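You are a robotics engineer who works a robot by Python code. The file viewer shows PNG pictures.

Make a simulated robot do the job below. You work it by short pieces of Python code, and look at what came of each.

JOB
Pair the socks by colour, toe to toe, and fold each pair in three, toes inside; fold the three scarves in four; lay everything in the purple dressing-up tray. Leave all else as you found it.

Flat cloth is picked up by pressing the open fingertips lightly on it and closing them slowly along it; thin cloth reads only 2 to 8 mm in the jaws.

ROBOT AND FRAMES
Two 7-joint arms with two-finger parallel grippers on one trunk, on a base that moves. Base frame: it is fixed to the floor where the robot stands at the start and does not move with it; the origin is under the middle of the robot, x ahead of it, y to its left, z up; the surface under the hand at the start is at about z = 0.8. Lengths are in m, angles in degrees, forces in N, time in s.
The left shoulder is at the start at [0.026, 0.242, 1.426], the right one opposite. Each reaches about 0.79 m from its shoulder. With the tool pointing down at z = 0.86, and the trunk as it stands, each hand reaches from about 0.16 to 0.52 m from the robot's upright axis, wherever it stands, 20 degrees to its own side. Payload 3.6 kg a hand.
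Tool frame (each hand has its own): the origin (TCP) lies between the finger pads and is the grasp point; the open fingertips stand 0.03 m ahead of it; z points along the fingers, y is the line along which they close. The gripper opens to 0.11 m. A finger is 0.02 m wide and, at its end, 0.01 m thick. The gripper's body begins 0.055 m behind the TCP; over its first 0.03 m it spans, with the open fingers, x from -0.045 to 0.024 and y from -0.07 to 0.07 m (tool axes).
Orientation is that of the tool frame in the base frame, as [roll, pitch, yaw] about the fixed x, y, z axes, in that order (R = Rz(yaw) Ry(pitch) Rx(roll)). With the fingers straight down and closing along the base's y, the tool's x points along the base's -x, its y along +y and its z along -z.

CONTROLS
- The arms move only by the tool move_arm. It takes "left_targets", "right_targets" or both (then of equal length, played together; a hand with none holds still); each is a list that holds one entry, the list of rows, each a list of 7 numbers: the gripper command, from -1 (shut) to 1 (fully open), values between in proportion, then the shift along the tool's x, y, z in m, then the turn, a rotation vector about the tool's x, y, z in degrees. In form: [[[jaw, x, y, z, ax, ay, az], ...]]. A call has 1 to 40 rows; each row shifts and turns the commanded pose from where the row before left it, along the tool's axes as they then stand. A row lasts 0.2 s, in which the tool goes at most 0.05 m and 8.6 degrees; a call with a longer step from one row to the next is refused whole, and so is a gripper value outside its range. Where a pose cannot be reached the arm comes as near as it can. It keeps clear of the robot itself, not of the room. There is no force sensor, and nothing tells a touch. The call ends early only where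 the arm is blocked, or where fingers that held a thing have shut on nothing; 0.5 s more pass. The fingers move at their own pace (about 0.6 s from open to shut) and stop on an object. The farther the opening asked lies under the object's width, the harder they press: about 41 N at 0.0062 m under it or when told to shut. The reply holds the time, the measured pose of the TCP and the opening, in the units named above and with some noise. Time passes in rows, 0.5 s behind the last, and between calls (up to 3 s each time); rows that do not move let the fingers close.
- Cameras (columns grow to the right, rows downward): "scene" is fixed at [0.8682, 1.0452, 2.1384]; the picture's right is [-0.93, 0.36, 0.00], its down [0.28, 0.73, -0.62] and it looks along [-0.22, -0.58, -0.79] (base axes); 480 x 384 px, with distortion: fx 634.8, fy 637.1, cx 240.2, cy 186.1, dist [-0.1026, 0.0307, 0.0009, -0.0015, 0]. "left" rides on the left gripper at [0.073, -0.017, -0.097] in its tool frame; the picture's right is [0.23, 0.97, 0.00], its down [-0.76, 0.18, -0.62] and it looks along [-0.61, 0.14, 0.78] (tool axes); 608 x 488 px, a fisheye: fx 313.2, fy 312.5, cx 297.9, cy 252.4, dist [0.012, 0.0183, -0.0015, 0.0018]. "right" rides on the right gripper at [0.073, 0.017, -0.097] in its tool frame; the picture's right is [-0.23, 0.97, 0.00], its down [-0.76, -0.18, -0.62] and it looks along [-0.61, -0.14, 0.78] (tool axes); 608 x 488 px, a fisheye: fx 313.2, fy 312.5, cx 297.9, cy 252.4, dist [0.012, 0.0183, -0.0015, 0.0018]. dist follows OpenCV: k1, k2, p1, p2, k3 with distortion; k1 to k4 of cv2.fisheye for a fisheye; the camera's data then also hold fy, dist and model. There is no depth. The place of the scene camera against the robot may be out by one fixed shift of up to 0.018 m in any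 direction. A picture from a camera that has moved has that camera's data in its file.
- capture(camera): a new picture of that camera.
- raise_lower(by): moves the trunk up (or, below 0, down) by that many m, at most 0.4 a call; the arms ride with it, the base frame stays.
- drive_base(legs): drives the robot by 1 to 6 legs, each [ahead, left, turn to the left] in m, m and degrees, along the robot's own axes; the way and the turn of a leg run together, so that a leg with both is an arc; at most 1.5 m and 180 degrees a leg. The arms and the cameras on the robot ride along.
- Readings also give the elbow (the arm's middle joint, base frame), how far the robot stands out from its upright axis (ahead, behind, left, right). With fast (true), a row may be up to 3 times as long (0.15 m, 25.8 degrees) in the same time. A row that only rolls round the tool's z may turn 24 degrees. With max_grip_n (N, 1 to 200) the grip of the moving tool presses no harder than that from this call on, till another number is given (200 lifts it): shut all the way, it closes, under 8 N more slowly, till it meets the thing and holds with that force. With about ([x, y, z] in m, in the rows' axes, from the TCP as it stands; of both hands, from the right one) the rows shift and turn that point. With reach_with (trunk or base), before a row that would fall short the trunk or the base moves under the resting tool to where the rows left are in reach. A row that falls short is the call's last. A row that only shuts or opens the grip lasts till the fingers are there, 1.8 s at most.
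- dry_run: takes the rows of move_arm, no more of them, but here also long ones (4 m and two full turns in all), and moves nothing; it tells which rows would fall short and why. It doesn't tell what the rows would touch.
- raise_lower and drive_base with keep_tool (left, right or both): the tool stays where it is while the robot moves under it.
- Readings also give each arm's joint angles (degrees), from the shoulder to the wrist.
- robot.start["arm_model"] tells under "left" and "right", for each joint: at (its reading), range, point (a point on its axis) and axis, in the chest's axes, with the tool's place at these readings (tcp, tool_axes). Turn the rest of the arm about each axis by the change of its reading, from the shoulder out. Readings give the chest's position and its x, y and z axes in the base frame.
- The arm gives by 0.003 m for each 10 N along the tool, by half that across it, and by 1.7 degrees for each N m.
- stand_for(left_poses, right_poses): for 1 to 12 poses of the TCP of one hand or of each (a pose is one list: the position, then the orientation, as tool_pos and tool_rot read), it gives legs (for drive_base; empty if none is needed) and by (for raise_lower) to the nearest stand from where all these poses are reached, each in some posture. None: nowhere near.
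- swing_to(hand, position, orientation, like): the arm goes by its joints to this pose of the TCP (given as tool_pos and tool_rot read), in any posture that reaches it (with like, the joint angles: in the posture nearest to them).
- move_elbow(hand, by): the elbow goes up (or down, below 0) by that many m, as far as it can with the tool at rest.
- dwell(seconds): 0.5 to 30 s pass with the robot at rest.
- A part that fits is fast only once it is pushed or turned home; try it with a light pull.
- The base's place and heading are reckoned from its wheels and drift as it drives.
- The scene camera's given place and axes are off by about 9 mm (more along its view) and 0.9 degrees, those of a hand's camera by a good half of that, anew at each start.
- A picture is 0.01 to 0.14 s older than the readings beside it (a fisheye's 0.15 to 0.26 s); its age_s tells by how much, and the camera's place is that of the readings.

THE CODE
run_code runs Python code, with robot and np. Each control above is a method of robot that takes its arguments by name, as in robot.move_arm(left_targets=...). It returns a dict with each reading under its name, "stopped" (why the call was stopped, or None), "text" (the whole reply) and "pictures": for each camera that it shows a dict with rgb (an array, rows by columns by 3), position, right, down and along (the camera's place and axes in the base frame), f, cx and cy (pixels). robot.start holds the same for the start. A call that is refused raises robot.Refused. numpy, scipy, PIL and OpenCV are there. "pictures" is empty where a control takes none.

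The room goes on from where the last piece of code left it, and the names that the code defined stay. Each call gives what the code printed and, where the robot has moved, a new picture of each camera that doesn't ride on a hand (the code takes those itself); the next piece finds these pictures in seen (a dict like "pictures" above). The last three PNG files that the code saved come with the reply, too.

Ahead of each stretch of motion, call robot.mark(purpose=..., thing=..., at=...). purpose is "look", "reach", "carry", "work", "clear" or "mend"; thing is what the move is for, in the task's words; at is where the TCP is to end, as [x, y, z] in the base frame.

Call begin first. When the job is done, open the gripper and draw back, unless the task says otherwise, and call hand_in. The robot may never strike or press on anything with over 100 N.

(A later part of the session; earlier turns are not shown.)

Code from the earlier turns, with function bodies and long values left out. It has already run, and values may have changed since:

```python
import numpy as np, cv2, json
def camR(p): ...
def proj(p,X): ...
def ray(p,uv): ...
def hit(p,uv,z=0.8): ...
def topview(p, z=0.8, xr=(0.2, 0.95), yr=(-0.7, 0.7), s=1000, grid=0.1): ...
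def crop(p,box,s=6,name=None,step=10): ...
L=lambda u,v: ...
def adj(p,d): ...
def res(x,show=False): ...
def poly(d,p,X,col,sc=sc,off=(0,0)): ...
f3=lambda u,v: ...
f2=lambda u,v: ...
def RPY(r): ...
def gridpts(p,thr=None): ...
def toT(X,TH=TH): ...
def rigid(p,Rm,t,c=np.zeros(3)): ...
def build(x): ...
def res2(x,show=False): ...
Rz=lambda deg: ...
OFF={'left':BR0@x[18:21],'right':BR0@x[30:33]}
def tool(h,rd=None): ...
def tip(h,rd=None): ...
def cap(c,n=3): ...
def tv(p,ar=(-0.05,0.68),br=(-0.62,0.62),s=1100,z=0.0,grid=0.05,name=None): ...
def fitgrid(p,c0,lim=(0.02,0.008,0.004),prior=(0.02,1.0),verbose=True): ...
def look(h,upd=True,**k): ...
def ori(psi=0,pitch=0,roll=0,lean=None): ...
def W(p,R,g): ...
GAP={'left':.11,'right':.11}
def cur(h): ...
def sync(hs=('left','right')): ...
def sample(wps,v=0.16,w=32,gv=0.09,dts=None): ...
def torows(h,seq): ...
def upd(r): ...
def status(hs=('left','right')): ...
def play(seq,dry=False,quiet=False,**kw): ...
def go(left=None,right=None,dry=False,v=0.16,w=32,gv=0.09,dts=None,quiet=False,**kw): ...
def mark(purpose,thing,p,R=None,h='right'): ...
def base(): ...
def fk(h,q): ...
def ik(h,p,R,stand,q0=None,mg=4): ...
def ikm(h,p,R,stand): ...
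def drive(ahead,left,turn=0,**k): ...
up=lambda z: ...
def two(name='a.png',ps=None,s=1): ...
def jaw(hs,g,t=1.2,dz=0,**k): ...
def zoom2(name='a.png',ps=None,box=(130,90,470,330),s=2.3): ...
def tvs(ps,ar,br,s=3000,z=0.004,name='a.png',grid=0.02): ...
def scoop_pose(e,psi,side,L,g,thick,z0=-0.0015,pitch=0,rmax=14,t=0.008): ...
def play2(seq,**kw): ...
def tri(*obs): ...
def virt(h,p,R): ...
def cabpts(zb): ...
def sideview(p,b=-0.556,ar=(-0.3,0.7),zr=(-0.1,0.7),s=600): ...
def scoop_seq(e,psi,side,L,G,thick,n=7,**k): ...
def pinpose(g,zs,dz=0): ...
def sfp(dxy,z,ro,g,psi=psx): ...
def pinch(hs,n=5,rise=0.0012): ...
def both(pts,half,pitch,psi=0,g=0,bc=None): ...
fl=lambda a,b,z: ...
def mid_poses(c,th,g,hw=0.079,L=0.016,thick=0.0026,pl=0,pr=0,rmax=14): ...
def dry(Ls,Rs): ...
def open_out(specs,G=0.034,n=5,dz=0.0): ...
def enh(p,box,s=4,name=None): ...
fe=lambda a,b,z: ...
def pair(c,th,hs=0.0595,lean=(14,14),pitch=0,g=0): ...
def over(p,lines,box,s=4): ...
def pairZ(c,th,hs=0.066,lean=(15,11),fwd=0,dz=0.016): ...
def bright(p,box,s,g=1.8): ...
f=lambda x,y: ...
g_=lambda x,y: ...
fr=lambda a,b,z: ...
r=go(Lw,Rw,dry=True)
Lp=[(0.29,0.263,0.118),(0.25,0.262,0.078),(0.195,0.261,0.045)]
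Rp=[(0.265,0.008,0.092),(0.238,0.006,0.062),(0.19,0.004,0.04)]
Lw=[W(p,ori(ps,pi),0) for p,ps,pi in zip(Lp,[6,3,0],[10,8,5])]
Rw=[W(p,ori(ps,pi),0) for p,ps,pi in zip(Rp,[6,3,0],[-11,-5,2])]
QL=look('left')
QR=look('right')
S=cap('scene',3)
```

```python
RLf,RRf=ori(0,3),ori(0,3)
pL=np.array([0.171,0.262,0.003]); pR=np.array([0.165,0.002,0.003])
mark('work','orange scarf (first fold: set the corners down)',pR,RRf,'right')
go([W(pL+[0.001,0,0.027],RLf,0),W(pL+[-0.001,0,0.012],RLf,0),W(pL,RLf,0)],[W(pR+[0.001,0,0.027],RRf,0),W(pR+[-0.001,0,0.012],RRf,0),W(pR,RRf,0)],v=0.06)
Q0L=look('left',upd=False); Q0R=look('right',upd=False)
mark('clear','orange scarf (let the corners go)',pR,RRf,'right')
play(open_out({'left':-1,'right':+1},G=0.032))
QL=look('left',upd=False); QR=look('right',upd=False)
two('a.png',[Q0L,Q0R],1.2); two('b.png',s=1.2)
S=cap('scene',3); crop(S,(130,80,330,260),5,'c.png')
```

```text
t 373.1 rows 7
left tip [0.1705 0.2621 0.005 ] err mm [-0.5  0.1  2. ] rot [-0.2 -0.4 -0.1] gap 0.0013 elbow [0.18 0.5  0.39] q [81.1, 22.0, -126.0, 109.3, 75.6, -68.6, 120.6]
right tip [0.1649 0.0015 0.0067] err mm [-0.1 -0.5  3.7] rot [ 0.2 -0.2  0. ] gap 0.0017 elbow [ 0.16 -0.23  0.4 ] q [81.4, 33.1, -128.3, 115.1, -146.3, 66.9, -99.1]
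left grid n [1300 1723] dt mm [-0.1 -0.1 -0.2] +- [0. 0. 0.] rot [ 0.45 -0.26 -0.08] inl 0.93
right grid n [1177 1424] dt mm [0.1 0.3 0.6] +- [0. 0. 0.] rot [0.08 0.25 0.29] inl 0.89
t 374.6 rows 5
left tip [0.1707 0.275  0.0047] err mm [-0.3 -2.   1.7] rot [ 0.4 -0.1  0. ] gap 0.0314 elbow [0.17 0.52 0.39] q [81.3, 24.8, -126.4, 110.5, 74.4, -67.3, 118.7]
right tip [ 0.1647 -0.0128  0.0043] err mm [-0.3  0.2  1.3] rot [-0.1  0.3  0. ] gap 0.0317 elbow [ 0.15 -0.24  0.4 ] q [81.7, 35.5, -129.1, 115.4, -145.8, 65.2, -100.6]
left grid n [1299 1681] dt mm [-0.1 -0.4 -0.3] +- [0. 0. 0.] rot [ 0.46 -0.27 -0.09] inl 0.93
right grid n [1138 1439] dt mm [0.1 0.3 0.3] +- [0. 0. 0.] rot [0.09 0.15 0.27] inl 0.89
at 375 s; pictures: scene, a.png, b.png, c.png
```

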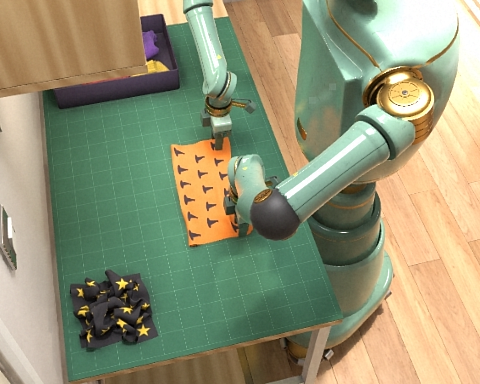

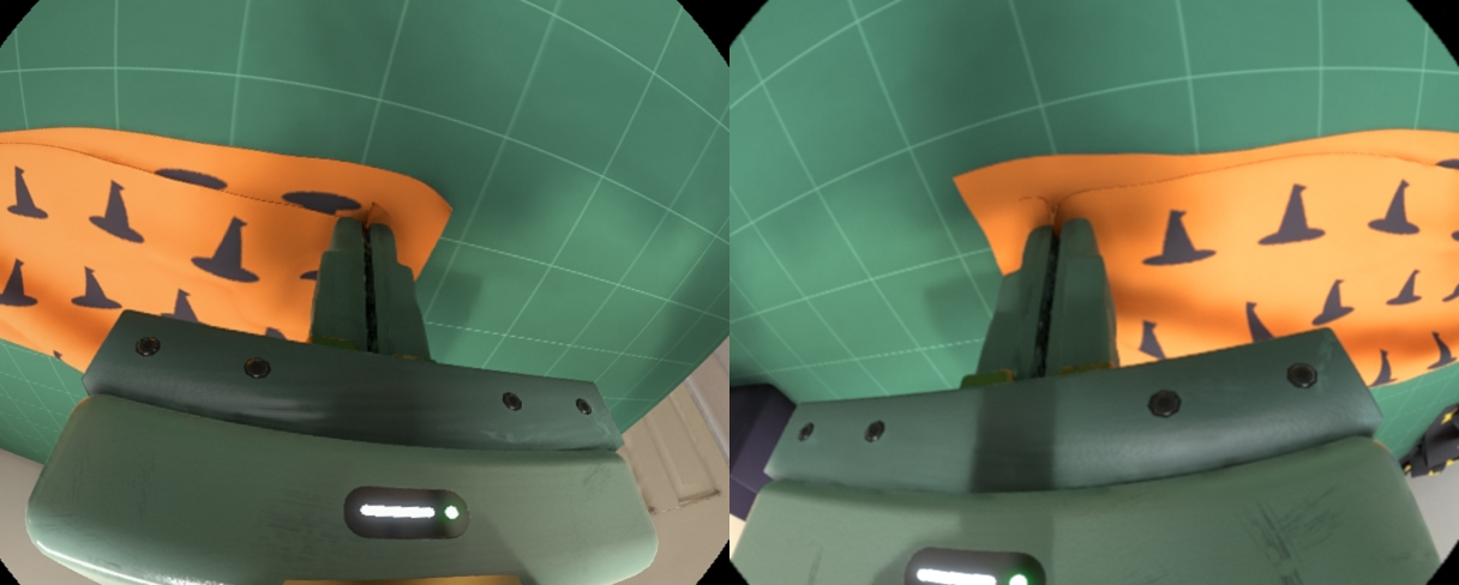

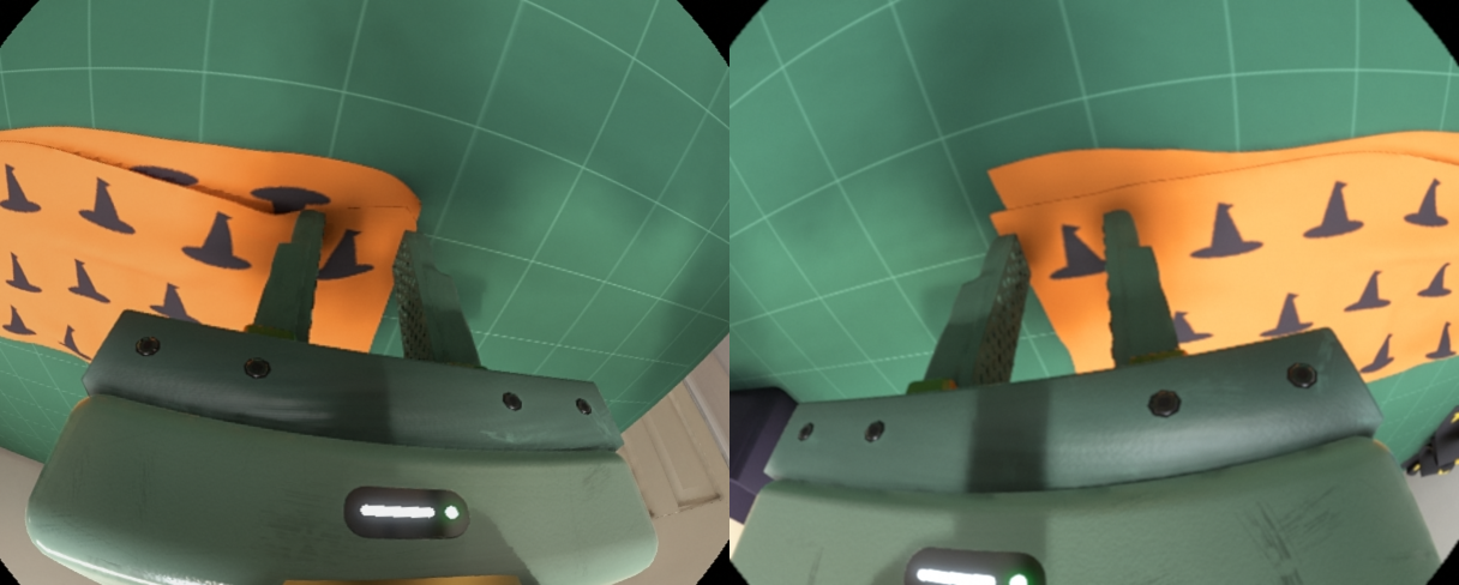

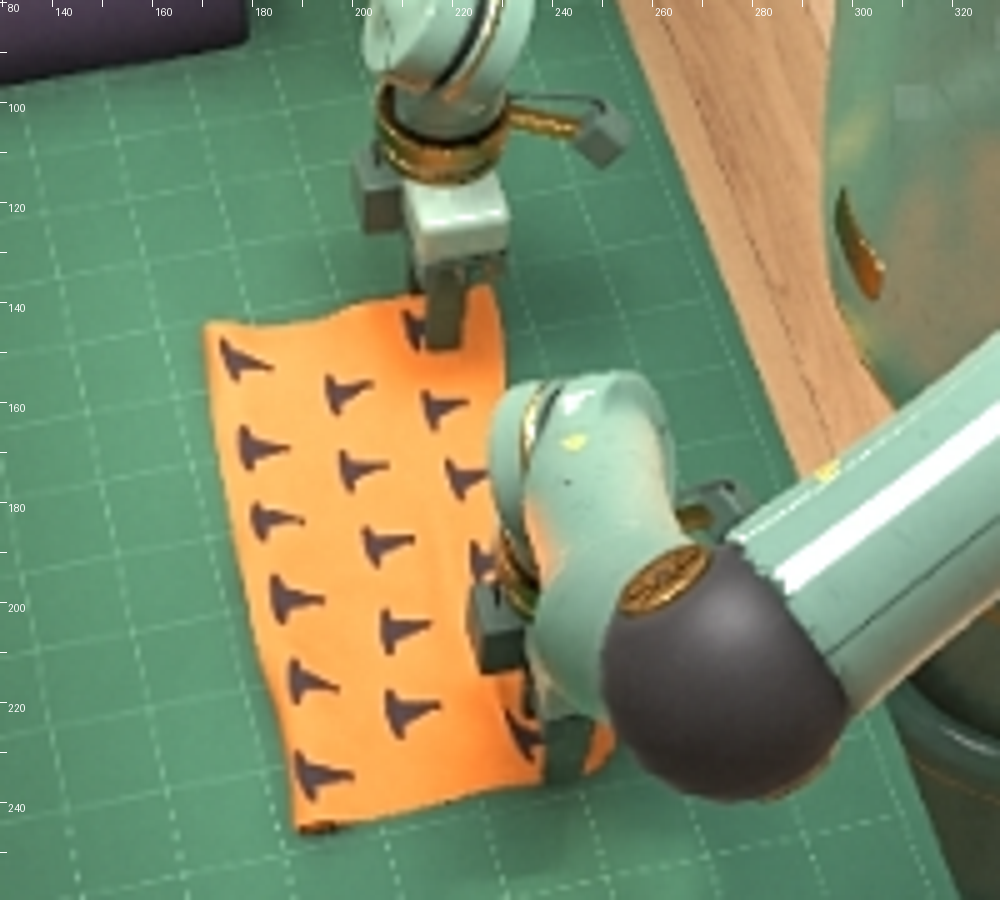

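```python
pl,Rl,gl=cur('left'); pr,Rr,gr=cur('right')
Lw=[W(pl+up(.022),Rl,gl),W((0.162,0.245,0.05),ori(0,5),0.04),W((0.153,0.20,0.05),ori(0,7),0.046),W((0.15,0.16,0.04),ori(0,9),0.05),W((0.15,0.135,0.028),ori(0,10),0.052)]
Rw=[W(pr+up(.022),Rr,gr),W((0.21,-0.015,0.06),ori(-45,2),0.04),W((0.265,0.0,0.065),ori(-90,0),0.046),W((0.30,0.05,0.055),ori(-135,0),0.05),W((0.298,0.13,0.032),ori(-180,0),0.052)]
r=go(Lw,Rw,dry=True,w=40)
if 'every row' in r['text']:
    mark('reach','orange scarf (middles of the long edges)',Rw[-1][0],Rw[-1][1],'right')
    go(Lw,Rw,w=40)
    QL=look('left'); QR=look('right')
    two(s=1.3)
    S=cap('scene',3); crop(S,(130,80,330,260),5,'c.png')
    tvs([QL,QR],(0.11,0.34),(-0.05,0.31),2100,0.002,'b.png',0.02)
```

```text
32 rows: every row is in reach
t 381.3 rows 32
left tip [0.1496 0.135  0.0277] err mm [-0.4 -0.  -0.3] rot [-0.1  0.  -0.1] gap 0.0511 elbow [0.19 0.38 0.38] q [80.3, -0.2, -122.5, 103.7, 79.0, -80.2, 140.3]
right tip [0.2984 0.1297 0.033 ] err mm [ 0.4 -0.3  1. ] rot [ 0.1 -0.3 -0.1] gap 0.0509 elbow [ 0.17 -0.11  0.32] q [64.5, 12.3, -88.3, 75.9, -145.6, 94.1, 38.1]
left grid n [1293 1822] dt mm [ 0.1 -0.1  0.2] +- [0. 0. 0.] rot [ 0.35 -0.37 -0.07] inl 0.91
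right grid n [1816 1885] dt mm [ 2.2 -0.1  1.2] +- [0. 0. 0.] rot [ 0.24 -0.64  0.38] inl 0.75
at 381 s; pictures: scene, a.png, c.png, b.png
```

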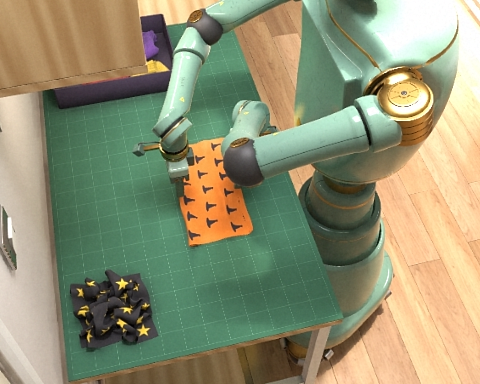

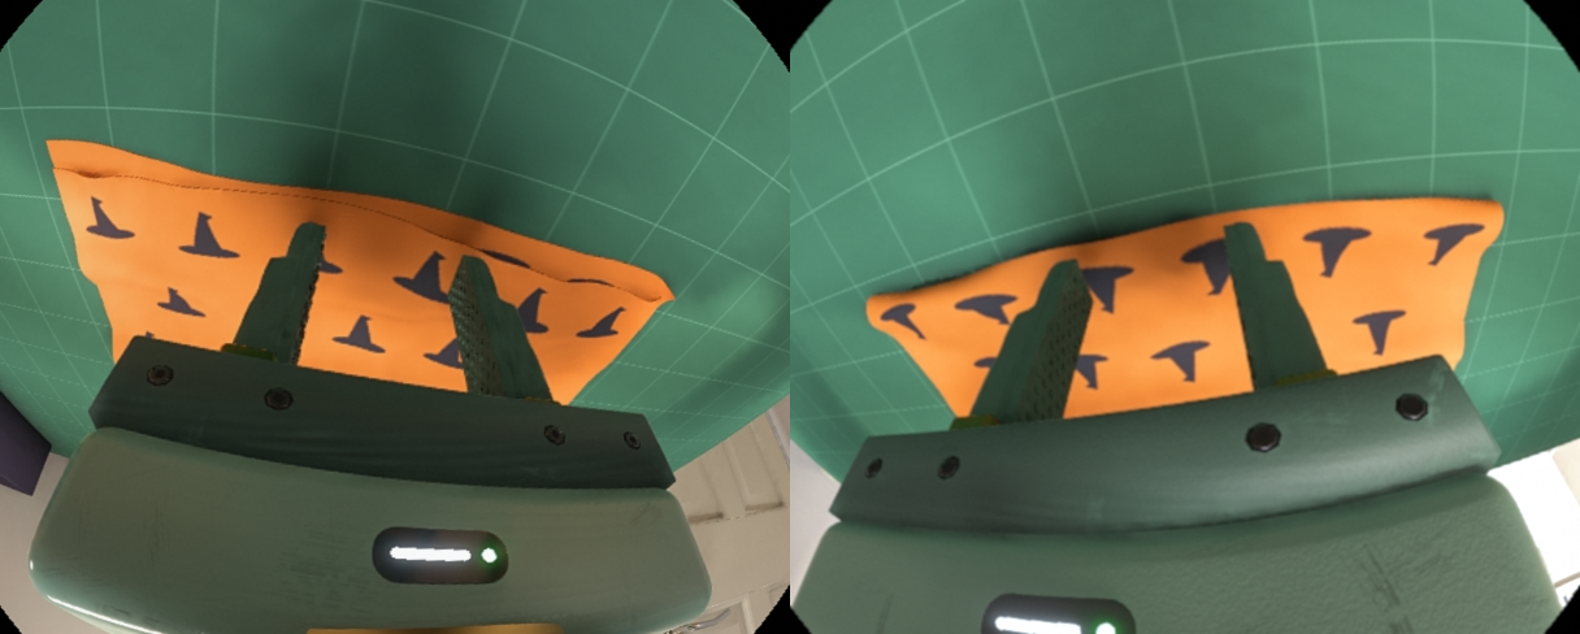

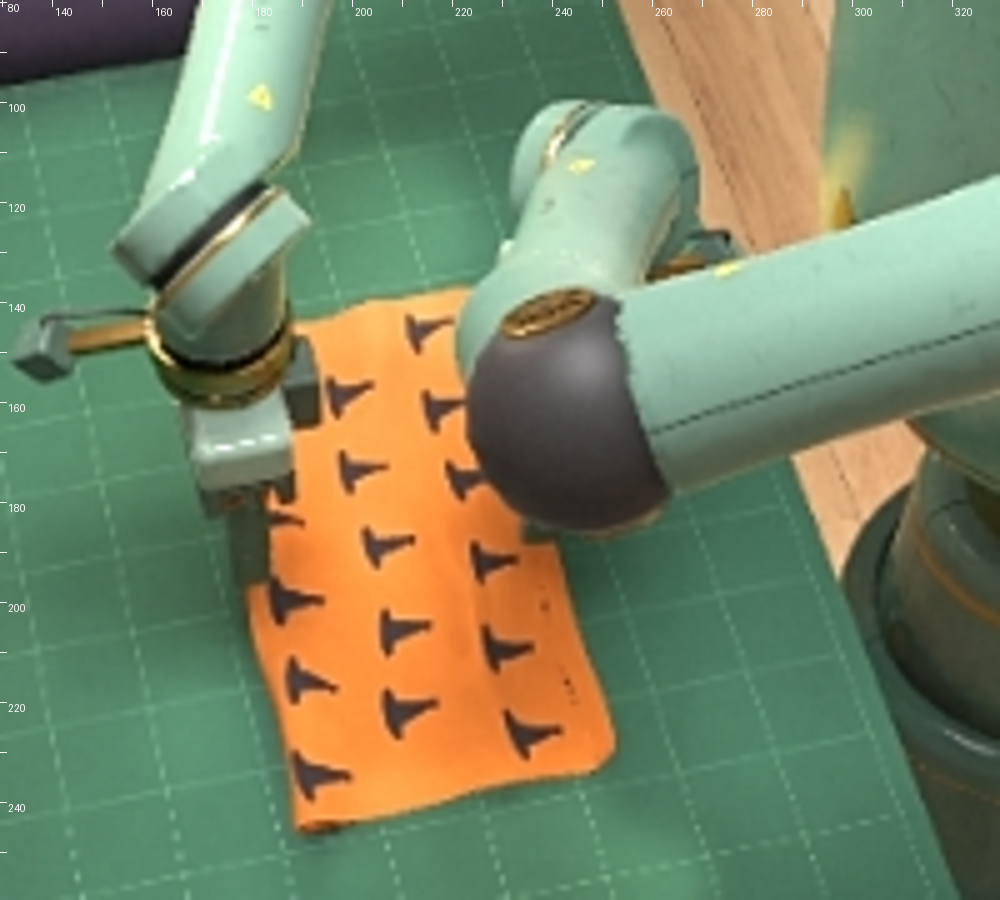

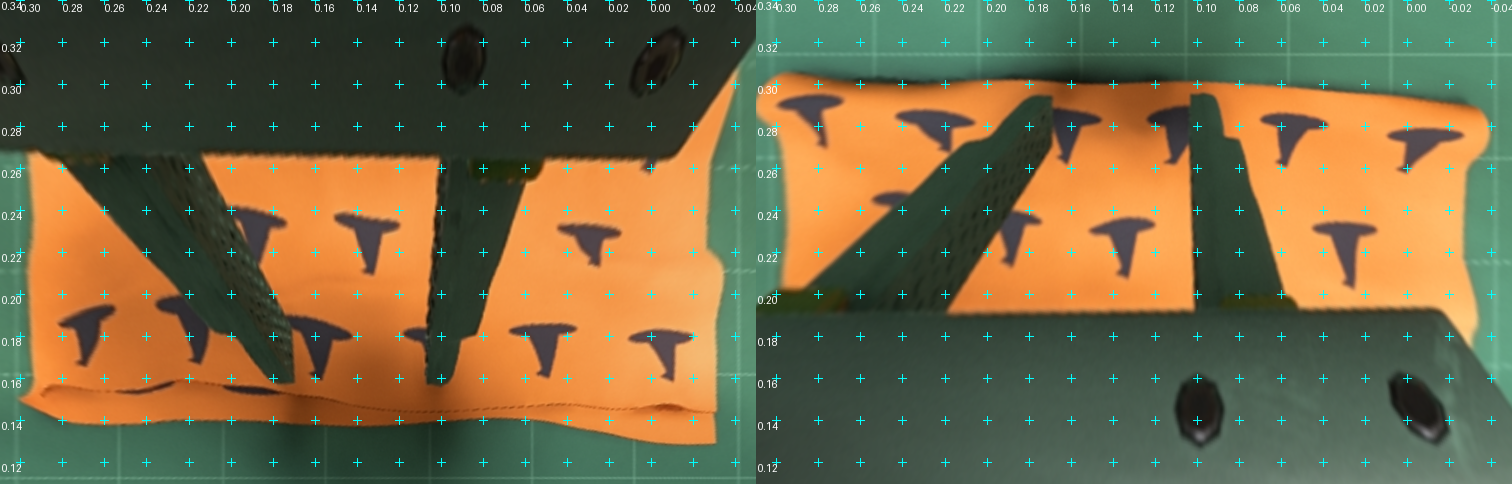

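```python
bm=0.135; G=0.048
RLm=ori(0,17); RRm=ori(-180,0)
wl=W((0.150,bm,0.0032),RLm,G); wr=W((0.2955,bm,0.0012),RRm,G)
Lw=[W(wl[0]+up(.011),RLm,G),wl]; Rw=[W(wr[0]+up(.014),RRm,G),wr]
r=go(Lw,Rw,dry=True)
if 'every row' in r['text']:
    mark('reach','orange scarf (middles of the long edges)',wr[0],RRm,'right')
    go(Lw,Rw,v=0.05)
    QL=look('left',upd=False); QR=look('right',upd=False)
    zoom2('a.png',[QL,QR],(160,110,440,290),2.8)
```

```text
4 rows: every row is in reach
t 382.8 rows 6
left tip [0.1497 0.1344 0.006 ] err mm [-0.3 -0.6  2.8] rot [ 0.1  0.1 -0.1] gap 0.0481 elbow [0.18 0.38 0.36] q [74.7, -1.1, -124.1, 102.5, 69.5, -86.0, 147.2]
right tip [0.2959 0.1354 0.0038] err mm [0.4 0.4 2.6] rot [-0.  -0.3 -0.2] gap 0.0481 elbow [ 0.16 -0.1   0.31] q [63.4, 9.9, -92.1, 70.9, -142.8, 87.8, 40.1]
left grid n [ 908 1234] dt mm [-0.1 -0.9 -0.1] +- [0. 0. 0.] rot [ 0.3  -0.23 -0.12] inl 0.86
right grid n [1505 1511] dt mm [0.2 1.1 0.9] +- [0. 0. 0.] rot [ 0.32 -0.68  0.36] inl 0.63
at 383 s; pictures: scene, a.png
```

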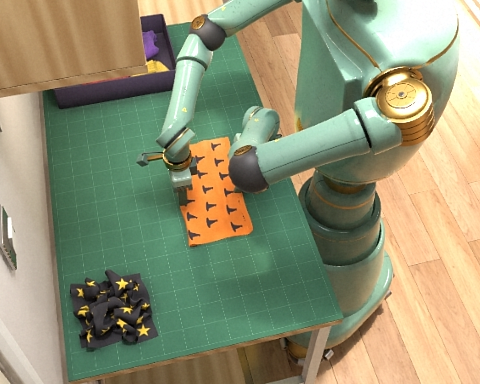

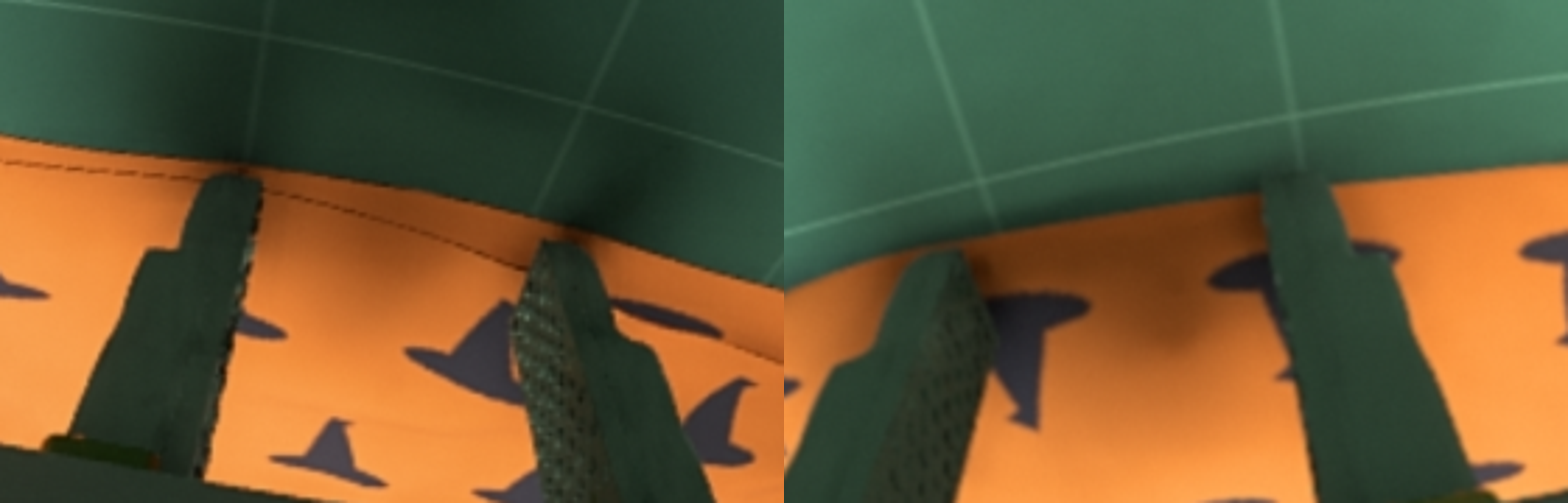

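```python
mark('work','orange scarf (grip it at the middle)',wr[0],RRm,'right')
gs=[0.042,0.036,0.03,0.025]
play2({'left':[W(wl[0]+[-0.0002*i,0,0],RLm,g) for i,g in enumerate(gs,1)],'right':[W(wr[0]+[0.0002*i,0,0],RRm,g) for i,g in enumerate(gs,1)]})
QL=look('left',upd=False); QR=look('right',upd=False)
zoom2('a.png',[QL,QR],(160,110,440,290),2.8)
```

```text
t 384.8
left tip [0.1495 0.1345 0.0059] err mm [ 0.3 -0.5  2.7] rot [-0.1 -0.4  0.1] gap 0.0236 elbow [0.18 0.38 0.35] q [73.2, -0.3, -122.7, 102.8, 69.1, -88.4, 147.1]
right tip [0.2964 0.1351 0.0039] err mm [0.1 0.1 2.7] rot [ 0.  -0.  -0.1] gap 0.0238 elbow [ 0.17 -0.1   0.31] q [63.6, 10.0, -92.2, 71.3, -143.0, 87.9, 40.5]
left grid n [ 911 1319] dt mm [-0.2 -0.9 -0. ] +- [0. 0. 0.] rot [ 0.2  -0.31 -0.08] inl 0.87
right grid n [1532 1615] dt mm [ 0.   1.3 -0.2] +- [0. 0. 0.] rot [ 0.24 -0.72  0.32] inl 0.64
at 385 s; pictures: scene, a.png
```

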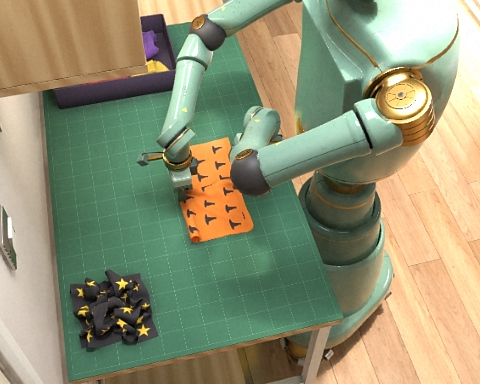

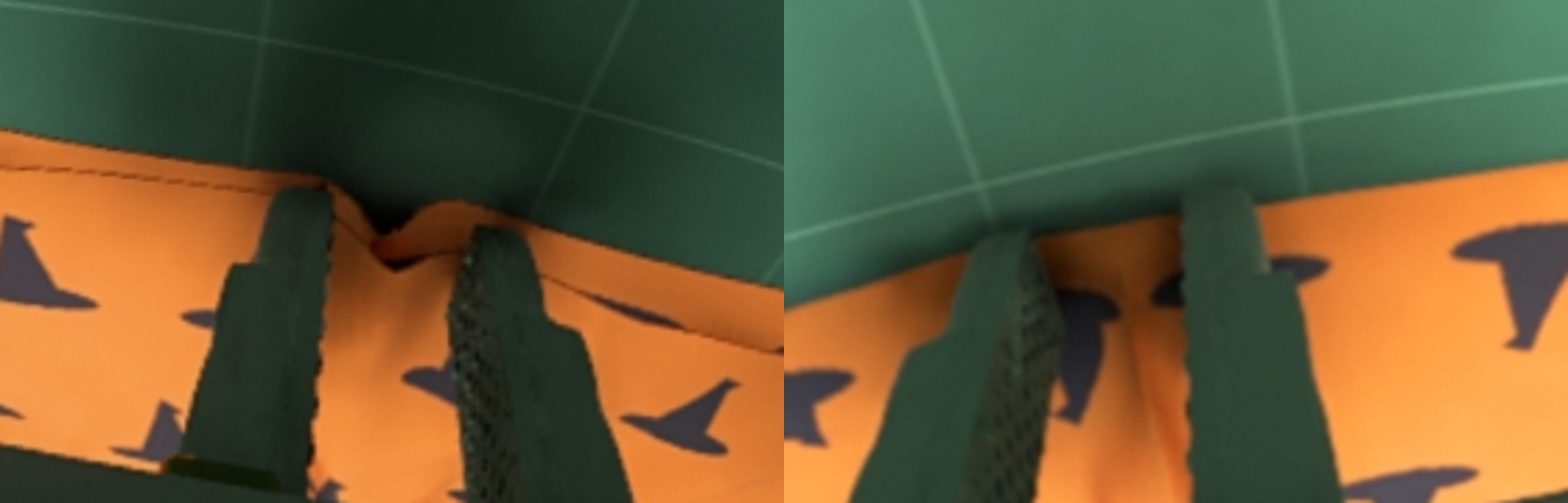

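```python
S=cap('scene',3); crop(S,(160,120,280,260),7,'c.png'); two('b.png',s=1.3)
```

```text
at 385 s; pictures: c.png, b.png
```

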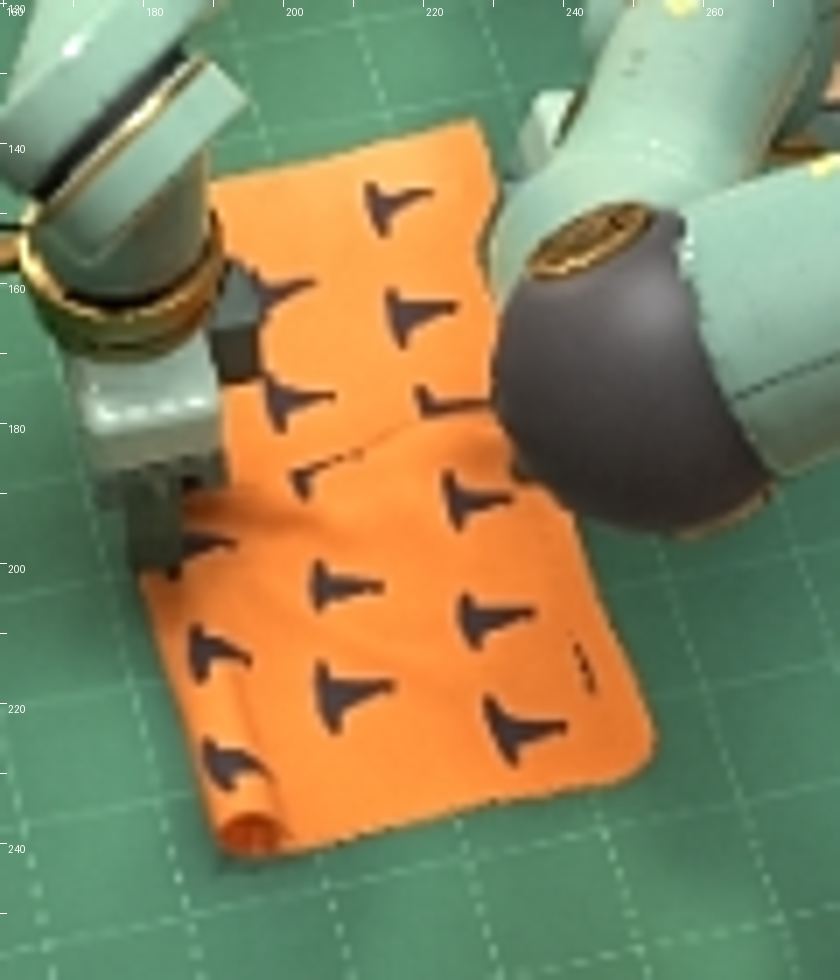

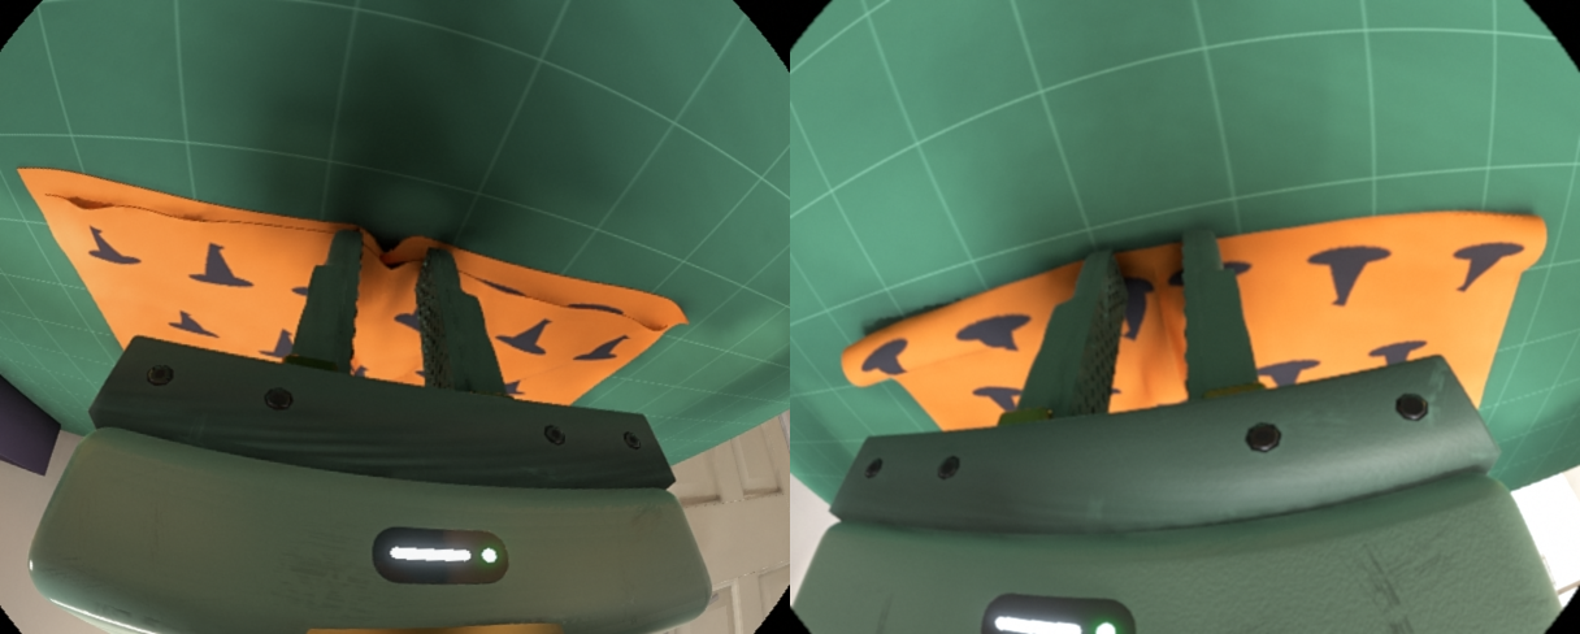

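```python
pinch(['left','right'],n=5,rise=0.0012)
QL=look('left',upd=False); QR=look('right',upd=False)
zoom2('a.png',[QL,QR],(160,110,440,290),2.8); S=cap('scene',3); crop(S,(160,120,280,260),7,'c.png')
```

```text
stop: stopped in row 1 (left hand): the held thing left the tool; the commanded pose is now the measured one [0.0184, 0.0188]
t 391.9
left tip [0.1488 0.1343 0.0062] err mm [ 1.  -0.7  1.8] rot [ 0.2 -0.4  0.2] gap 0.0023 elbow [0.18 0.38 0.35] q [73.1, -0.2, -122.7, 103.1, 68.7, -88.4, 147.1]
right tip [0.297  0.1348 0.0039] err mm [-0.8 -0.2  1.5] rot [-0.1 -0.2  0. ] gap 0.0082 elbow [ 0.17 -0.1   0.31] q [63.6, 9.9, -92.2, 70.9, -142.9, 88.0, 40.3]
left grid n [ 973 1334] dt mm [-0.2 -1.  -0.1] +- [0. 0. 0.] rot [ 0.22 -0.31 -0.08] inl 0.86
right grid n [1535 1612] dt mm [ 0.1  1.4 -0.1] +- [0. 0. 0.] rot [ 0.25 -0.74  0.31] inl 0.65
at 392 s; pictures: scene, a.png, c.png
```

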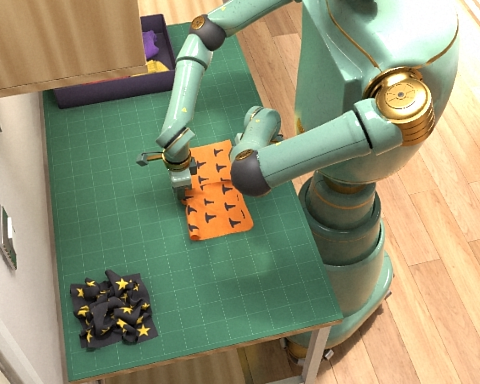

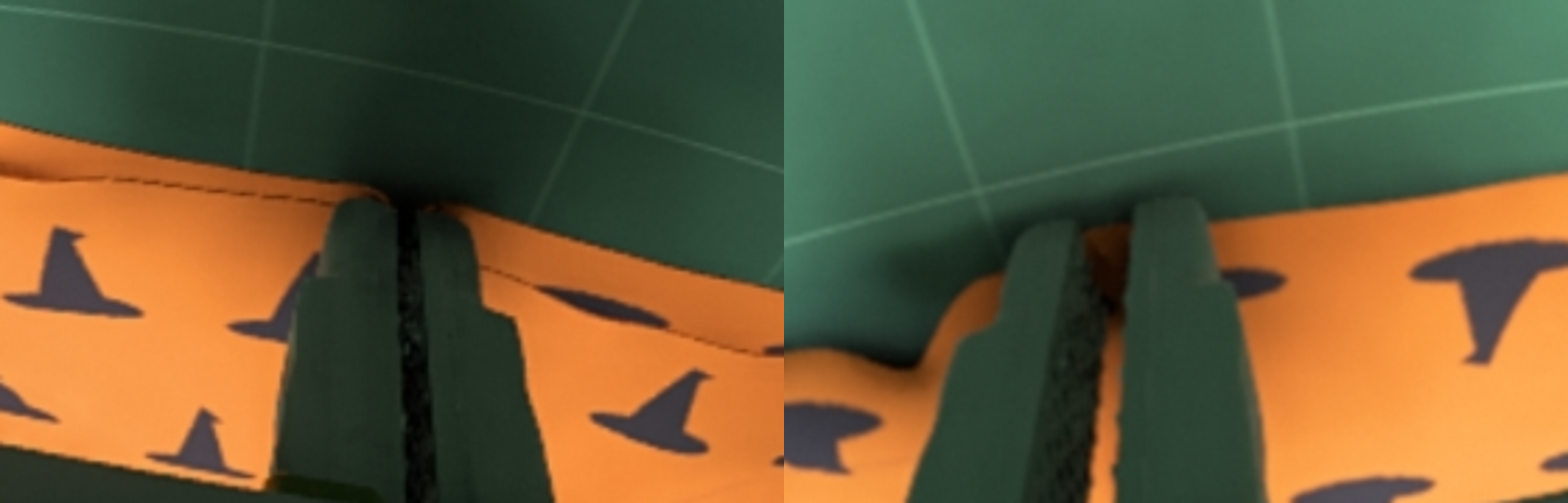

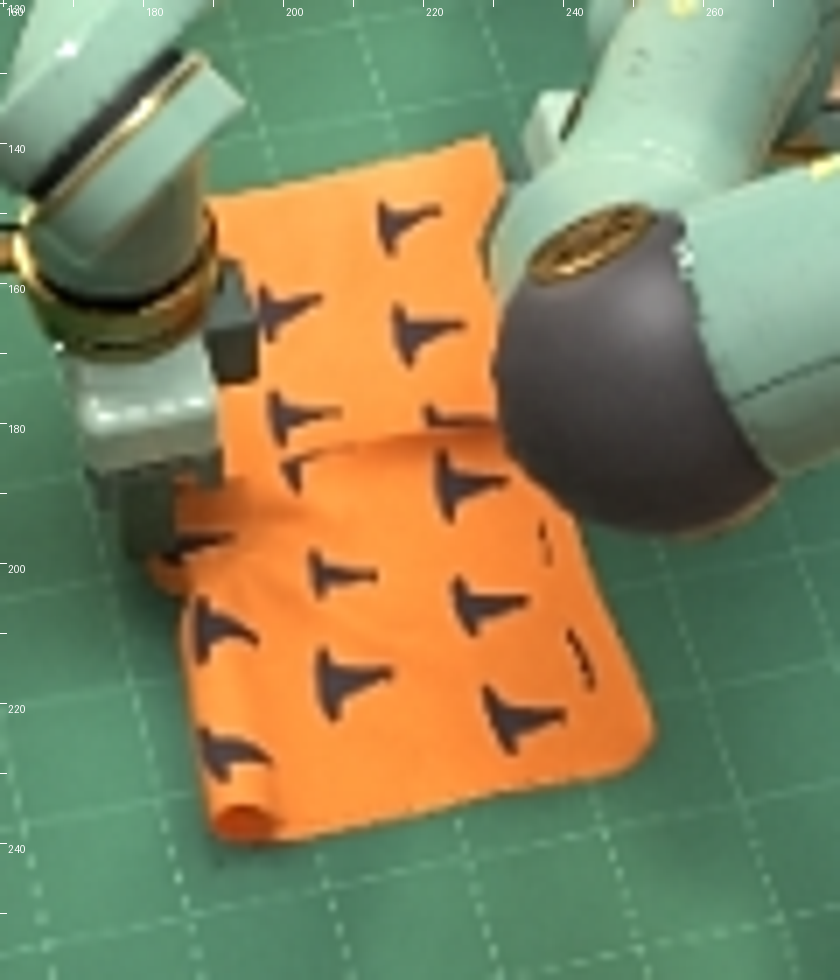

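```python
Lw=[W((0.149,bm,0.025),ori(0,14),0),W((0.15,bm,0.06),ori(0,9),0)]
Rw=[W((0.297,bm,0.024),ori(-180,0),0),W((0.297,bm,0.06),ori(-180,0),0)]
mark('work','orange scarf (second fold: lift it by the middle)',Rw[-1][0],Rw[-1][1],'right')
go(Lw,Rw,v=0.06)
QL=look('left',upd=False); QR=look('right',upd=False)
two('b.png',s=1.3); S=cap('scene',3); crop(S,(160,120,280,260),7,'c.png')
```

```text
t 393.9 rows 7
left tip [0.1506 0.1349 0.0595] err mm [ 0.6 -0.1 -0.5] rot [-0.3 -0.4  0. ] gap 0.0023 elbow [0.19 0.4  0.39] q [80.3, 2.8, -116.0, 107.6, 83.9, -88.0, 140.3]
right tip [0.2973 0.1345 0.0598] err mm [ 0.3 -0.5 -0.2] rot [-0.1 -0.2  0. ] gap 0.0015 elbow [ 0.18 -0.12  0.34] q [69.6, 12.9, -91.9, 79.9, -141.3, 94.6, 41.7]
left grid n [1759 2166] dt mm [ 0.6 -0.5 -0.6] +- [0. 0. 0.] rot [ 0.34 -0.36 -0.06] inl 0.95
right grid n [2182 2318] dt mm [-0.4  0.7 -0.3] +- [0. 0. 0.] rot [ 0.25 -0.64  0.31] inl 0.9
at 394 s; pictures: scene, b.png, c.png
```

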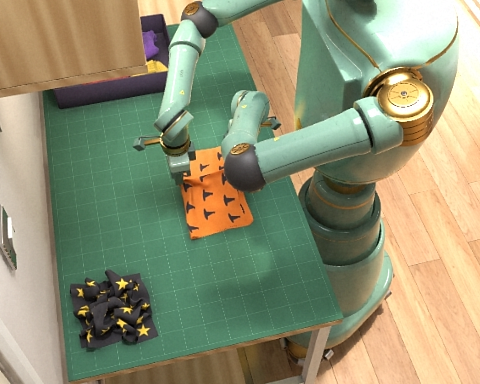

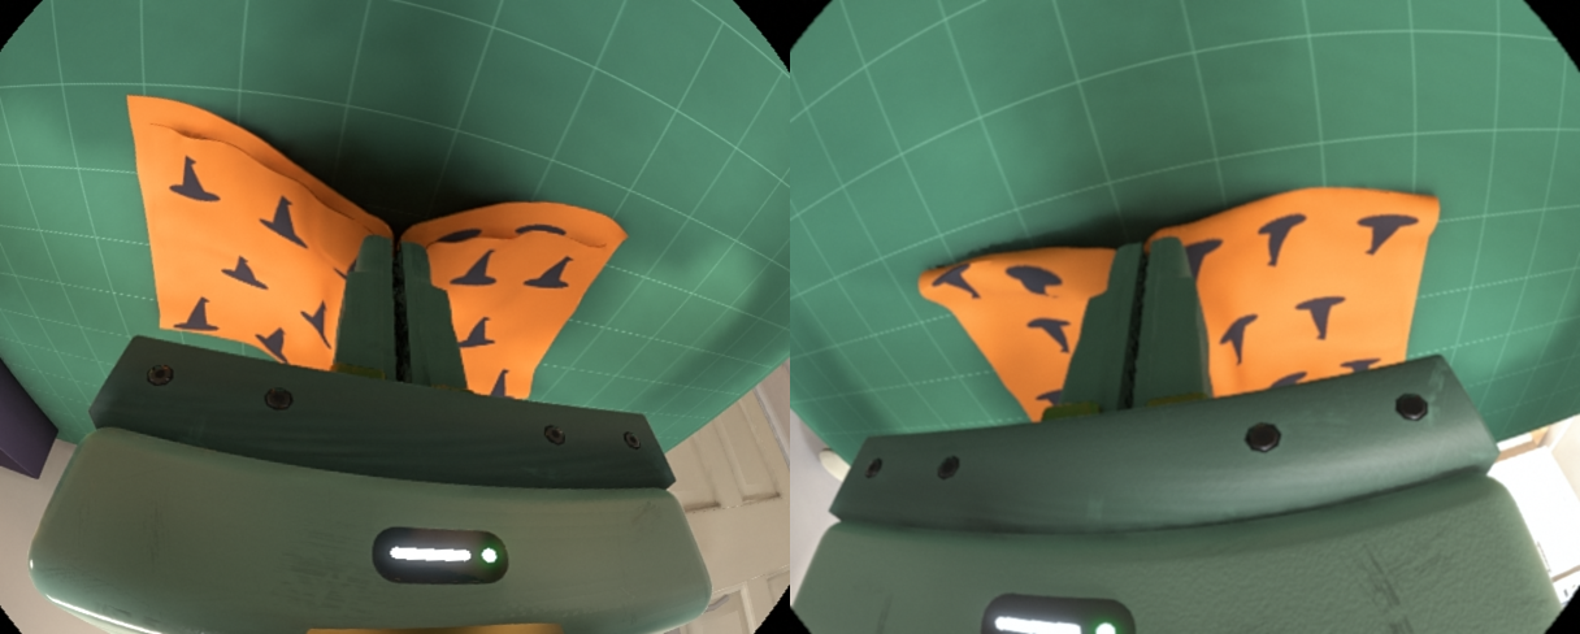

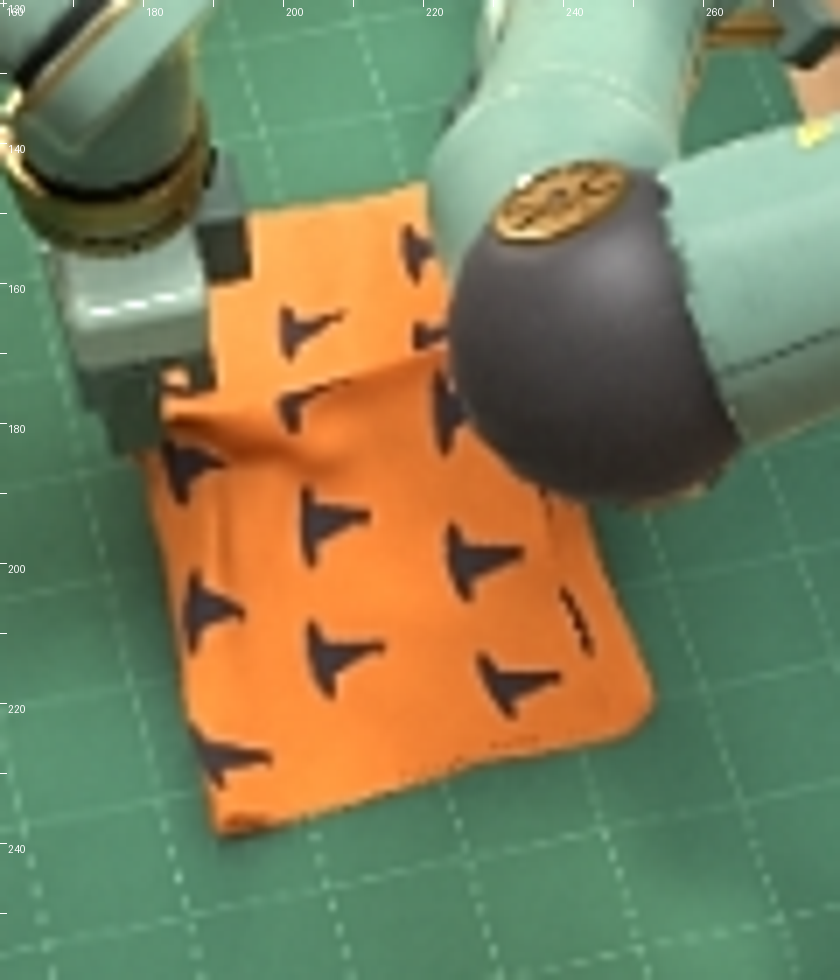

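```python
def pairY(c,th,hs=0.0735,lean=(5,2),fwd=0,dz=0.0):
    d=np.array([np.cos(np.radians(th)),np.sin(np.radians(th)),0]); c=np.array(c,float)
    ln=(fwd,0) if fwd else None
    return W(c-hs*d-up(dz),ori(th,lean[0],0,lean=ln),0),W(c+hs*d,ori(-180+th,lean[1],0,lean=ln),0)
P=[pairY((0.224,bm,0.115),0,lean=(7,1)),pairY((0.224,0.133,0.168),-4),pairY((0.226,0.122,0.205),-33),pairY((0.23,0.108,0.235),-63,fwd=4),pairY((0.235,0.095,0.255),-90,fwd=10)]
r=go([p[0] for p in P],[p[1] for p in P],dry=True,w=30)
st2=(-0.158,-0.31,0.5,0.477)
for c,fw in [((0.46,-0.388,0.2),42),((0.545,-0.388,0.165),46),((0.47,-0.388,0.09),30),((0.41,-0.388,0.035),18)]:
    p=pairY(c,-90,fwd=fw); print(c,ik('left',p[0][0],p[0][1],st2,[85,5,-118,60,70,-40,0])[:2],ik('right',p[1][0],p[1][1],st2,[88,24,-116,70,-130,40,150])[:2])
if 'every row' in r['text']:
    mark('work','orange scarf (second fold: lift it by the middle)',P[-1][1][0],P[-1][1][1],'right')
    go([p[0] for p in P],[p[1] for p in P],v=0.1,w=30)
    QL=look('left',upd=False); QR=look('right',upd=False)
    two('b.png',s=1.3);S=cap('scene',3); crop(S,(120,40,320,220),5,'c.png')
```

```text
20 rows: every row is in reach
(0.46, -0.388, 0.2) (array([  95.,    4., -119.,   74.,   70.,  -58.,   17.]), 0.0) (array([  97.,   29., -119.,   91., -148.,   57.,  162.]), 0.0)
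(0.545, -0.388, 0.165) (array([  82.,   -8., -117.,   34.,   73.,  -42.,  -11.]), 0.0) (array([  87.,   18., -117.,   61., -141.,   42.,  156.]), 0.0)
(0.47, -0.388, 0.09) (array([  78.,   -5., -114.,   44.,   84.,  -51.,  -13.]), 0.0) (array([  85.,   20., -120.,   67., -126.,   46.,  146.]), 0.0)
(0.41, -0.388, 0.035) (array([  73.,   -4., -112.,   45.,   92.,  -57.,  -16.]), 0.0) (array([  80.,   20., -120.,   67., -118.,   50.,  138.]), 0.0)
t 399.0 rows 22
left tip [0.2347 0.1685 0.2553] err mm [-0.3 -0.   0.3] rot [-0.3  0.1 -0. ] gap 0.0023 elbow [0.2  0.48 0.47] q [92.8, 19.0, -89.2, 114.5, 111.2, -105.2, 38.0]
right tip [0.2353 0.0214 0.2547] err mm [ 0.3 -0.1 -0.3] rot [-0.1 -0.  -0. ] gap 0.0011 elbow [ 0.14 -0.26  0.41] q [78.1, 41.6, -73.5, 128.1, -148.3, 122.2, 130.4]
left grid n [2690 2368] dt mm [ 1.8  2.  -0.8] +- [0.1 0.1 0.1] rot [-0.1  -0.3   0.16] inl 0.96
right grid n [2865 2606] dt mm [-2.8 -0.7 -0.9] +- [0.1 0.1 0.1] rot [-0.09 -0.65  0.2 ] inl 0.92
at 399 s; pictures: scene, b.png, c.png
```

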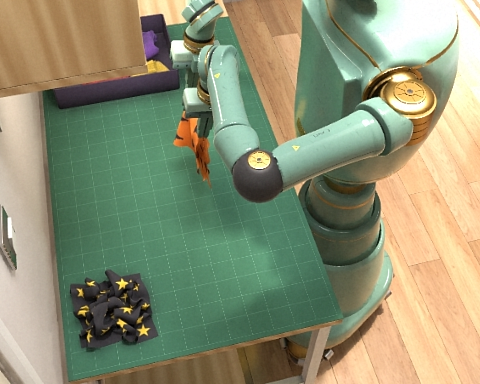

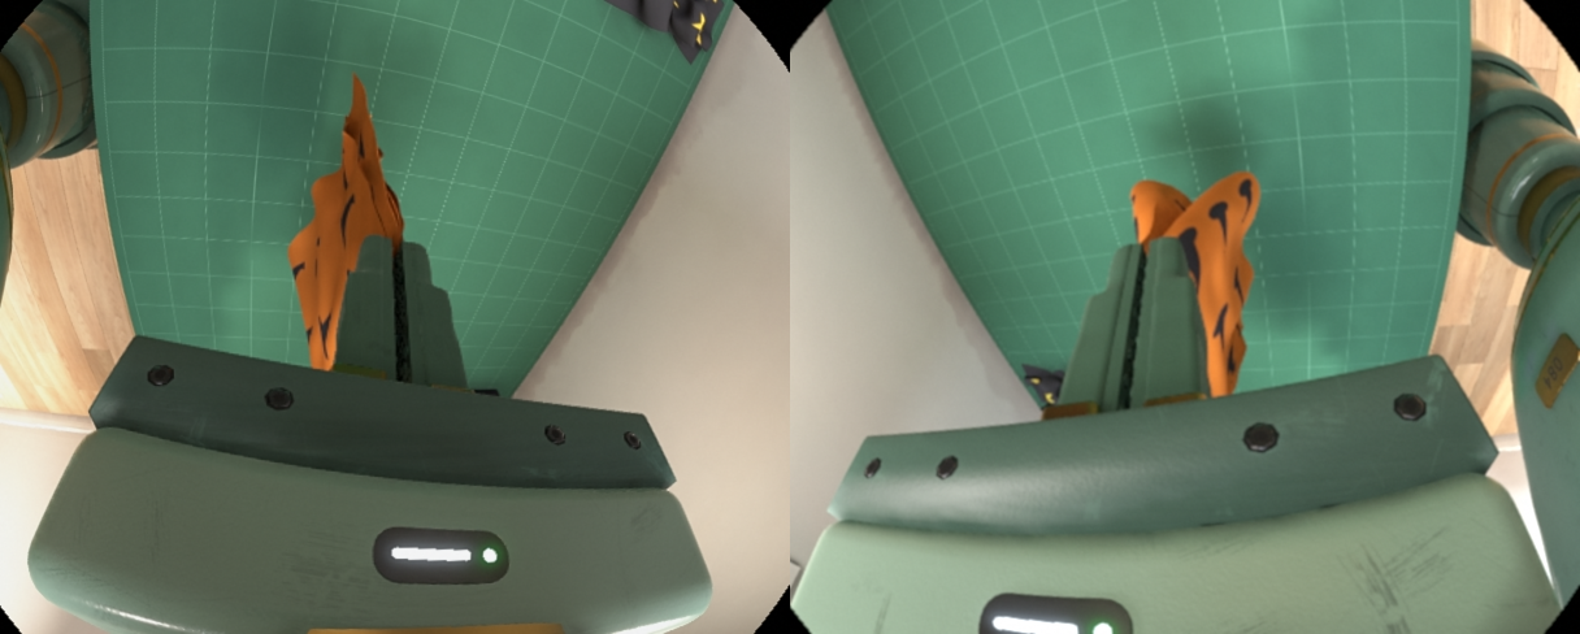

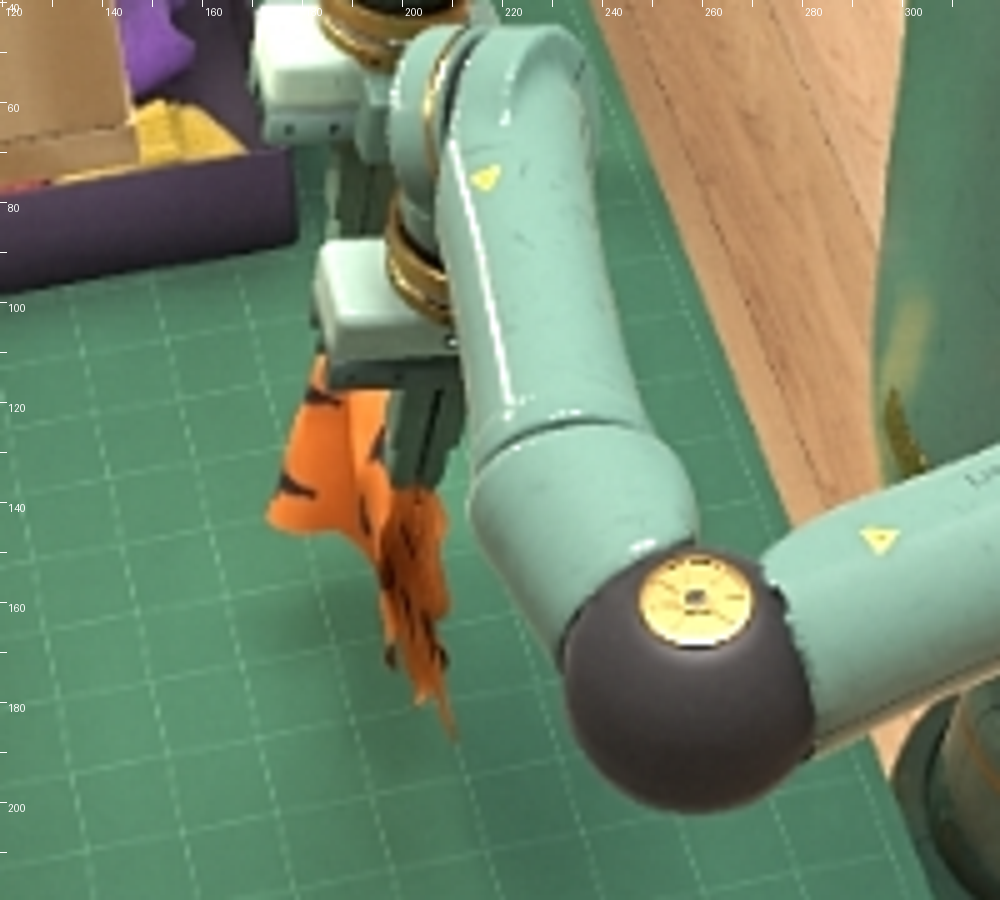

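```python
print(tri((QL,(273,57)),(S,(211,188))),tri((QR,(267,143)),(S,(173,143))))
mark('carry','orange scarf (to the tray)',cur('right')[0]+[0,-0.478,0],cur('right')[1],'right')
r=drive(-0.002,-0.478,0)
for h in GAP: GAP[h]=0
status()
QL=look('left',upd=True); QR=look('right',upd=False)
two('b.png',s=1.3); print(OFF)
```

```text
(array([0.2283, 0.212 , 0.1052]), np.float64(0.0003)) (array([0.2887, 0.0459, 0.1004]), np.float64(0.0023))
stopped None base (array([-0.14945005, -0.32866333]), np.float64(0.6927208846537187)) t 402.9
left tip [ 0.2383 -0.3197  0.255 ] err mm [0. 0. 0.] rot [0. 0. 0.] gap 0.0023 elbow [ 0.2  -0.01  0.47] q [92.7, 19.0, -89.2, 114.6, 111.1, -105.1, 38.0]
right tip [ 0.2388 -0.467   0.2544] err mm [0. 0. 0.] rot [0. 0. 0.] gap 0.0011 elbow [ 0.15 -0.75  0.41] q [78.1, 41.5, -73.5, 128.0, -148.4, 122.2, 130.3]
left grid n [1249 1348] dt mm [ 2.6  4.9 -0.7] +- [0.2 0.2 0.1] rot [ 0.18 -0.12 -0.13] inl 0.97
right grid n [1196 1142] dt mm [-3.3  3.7 -1.3] +- [0.3 0.2 0.3] rot [-0.08 -0.55  0.19] inl 0.97
{'left': array([-0.00303524,  0.0006911 , -0.00130694]), 'right': array([-0.00167779, -0.00200968,  0.00275279])}
at 403 s; pictures: scene, b.png
```

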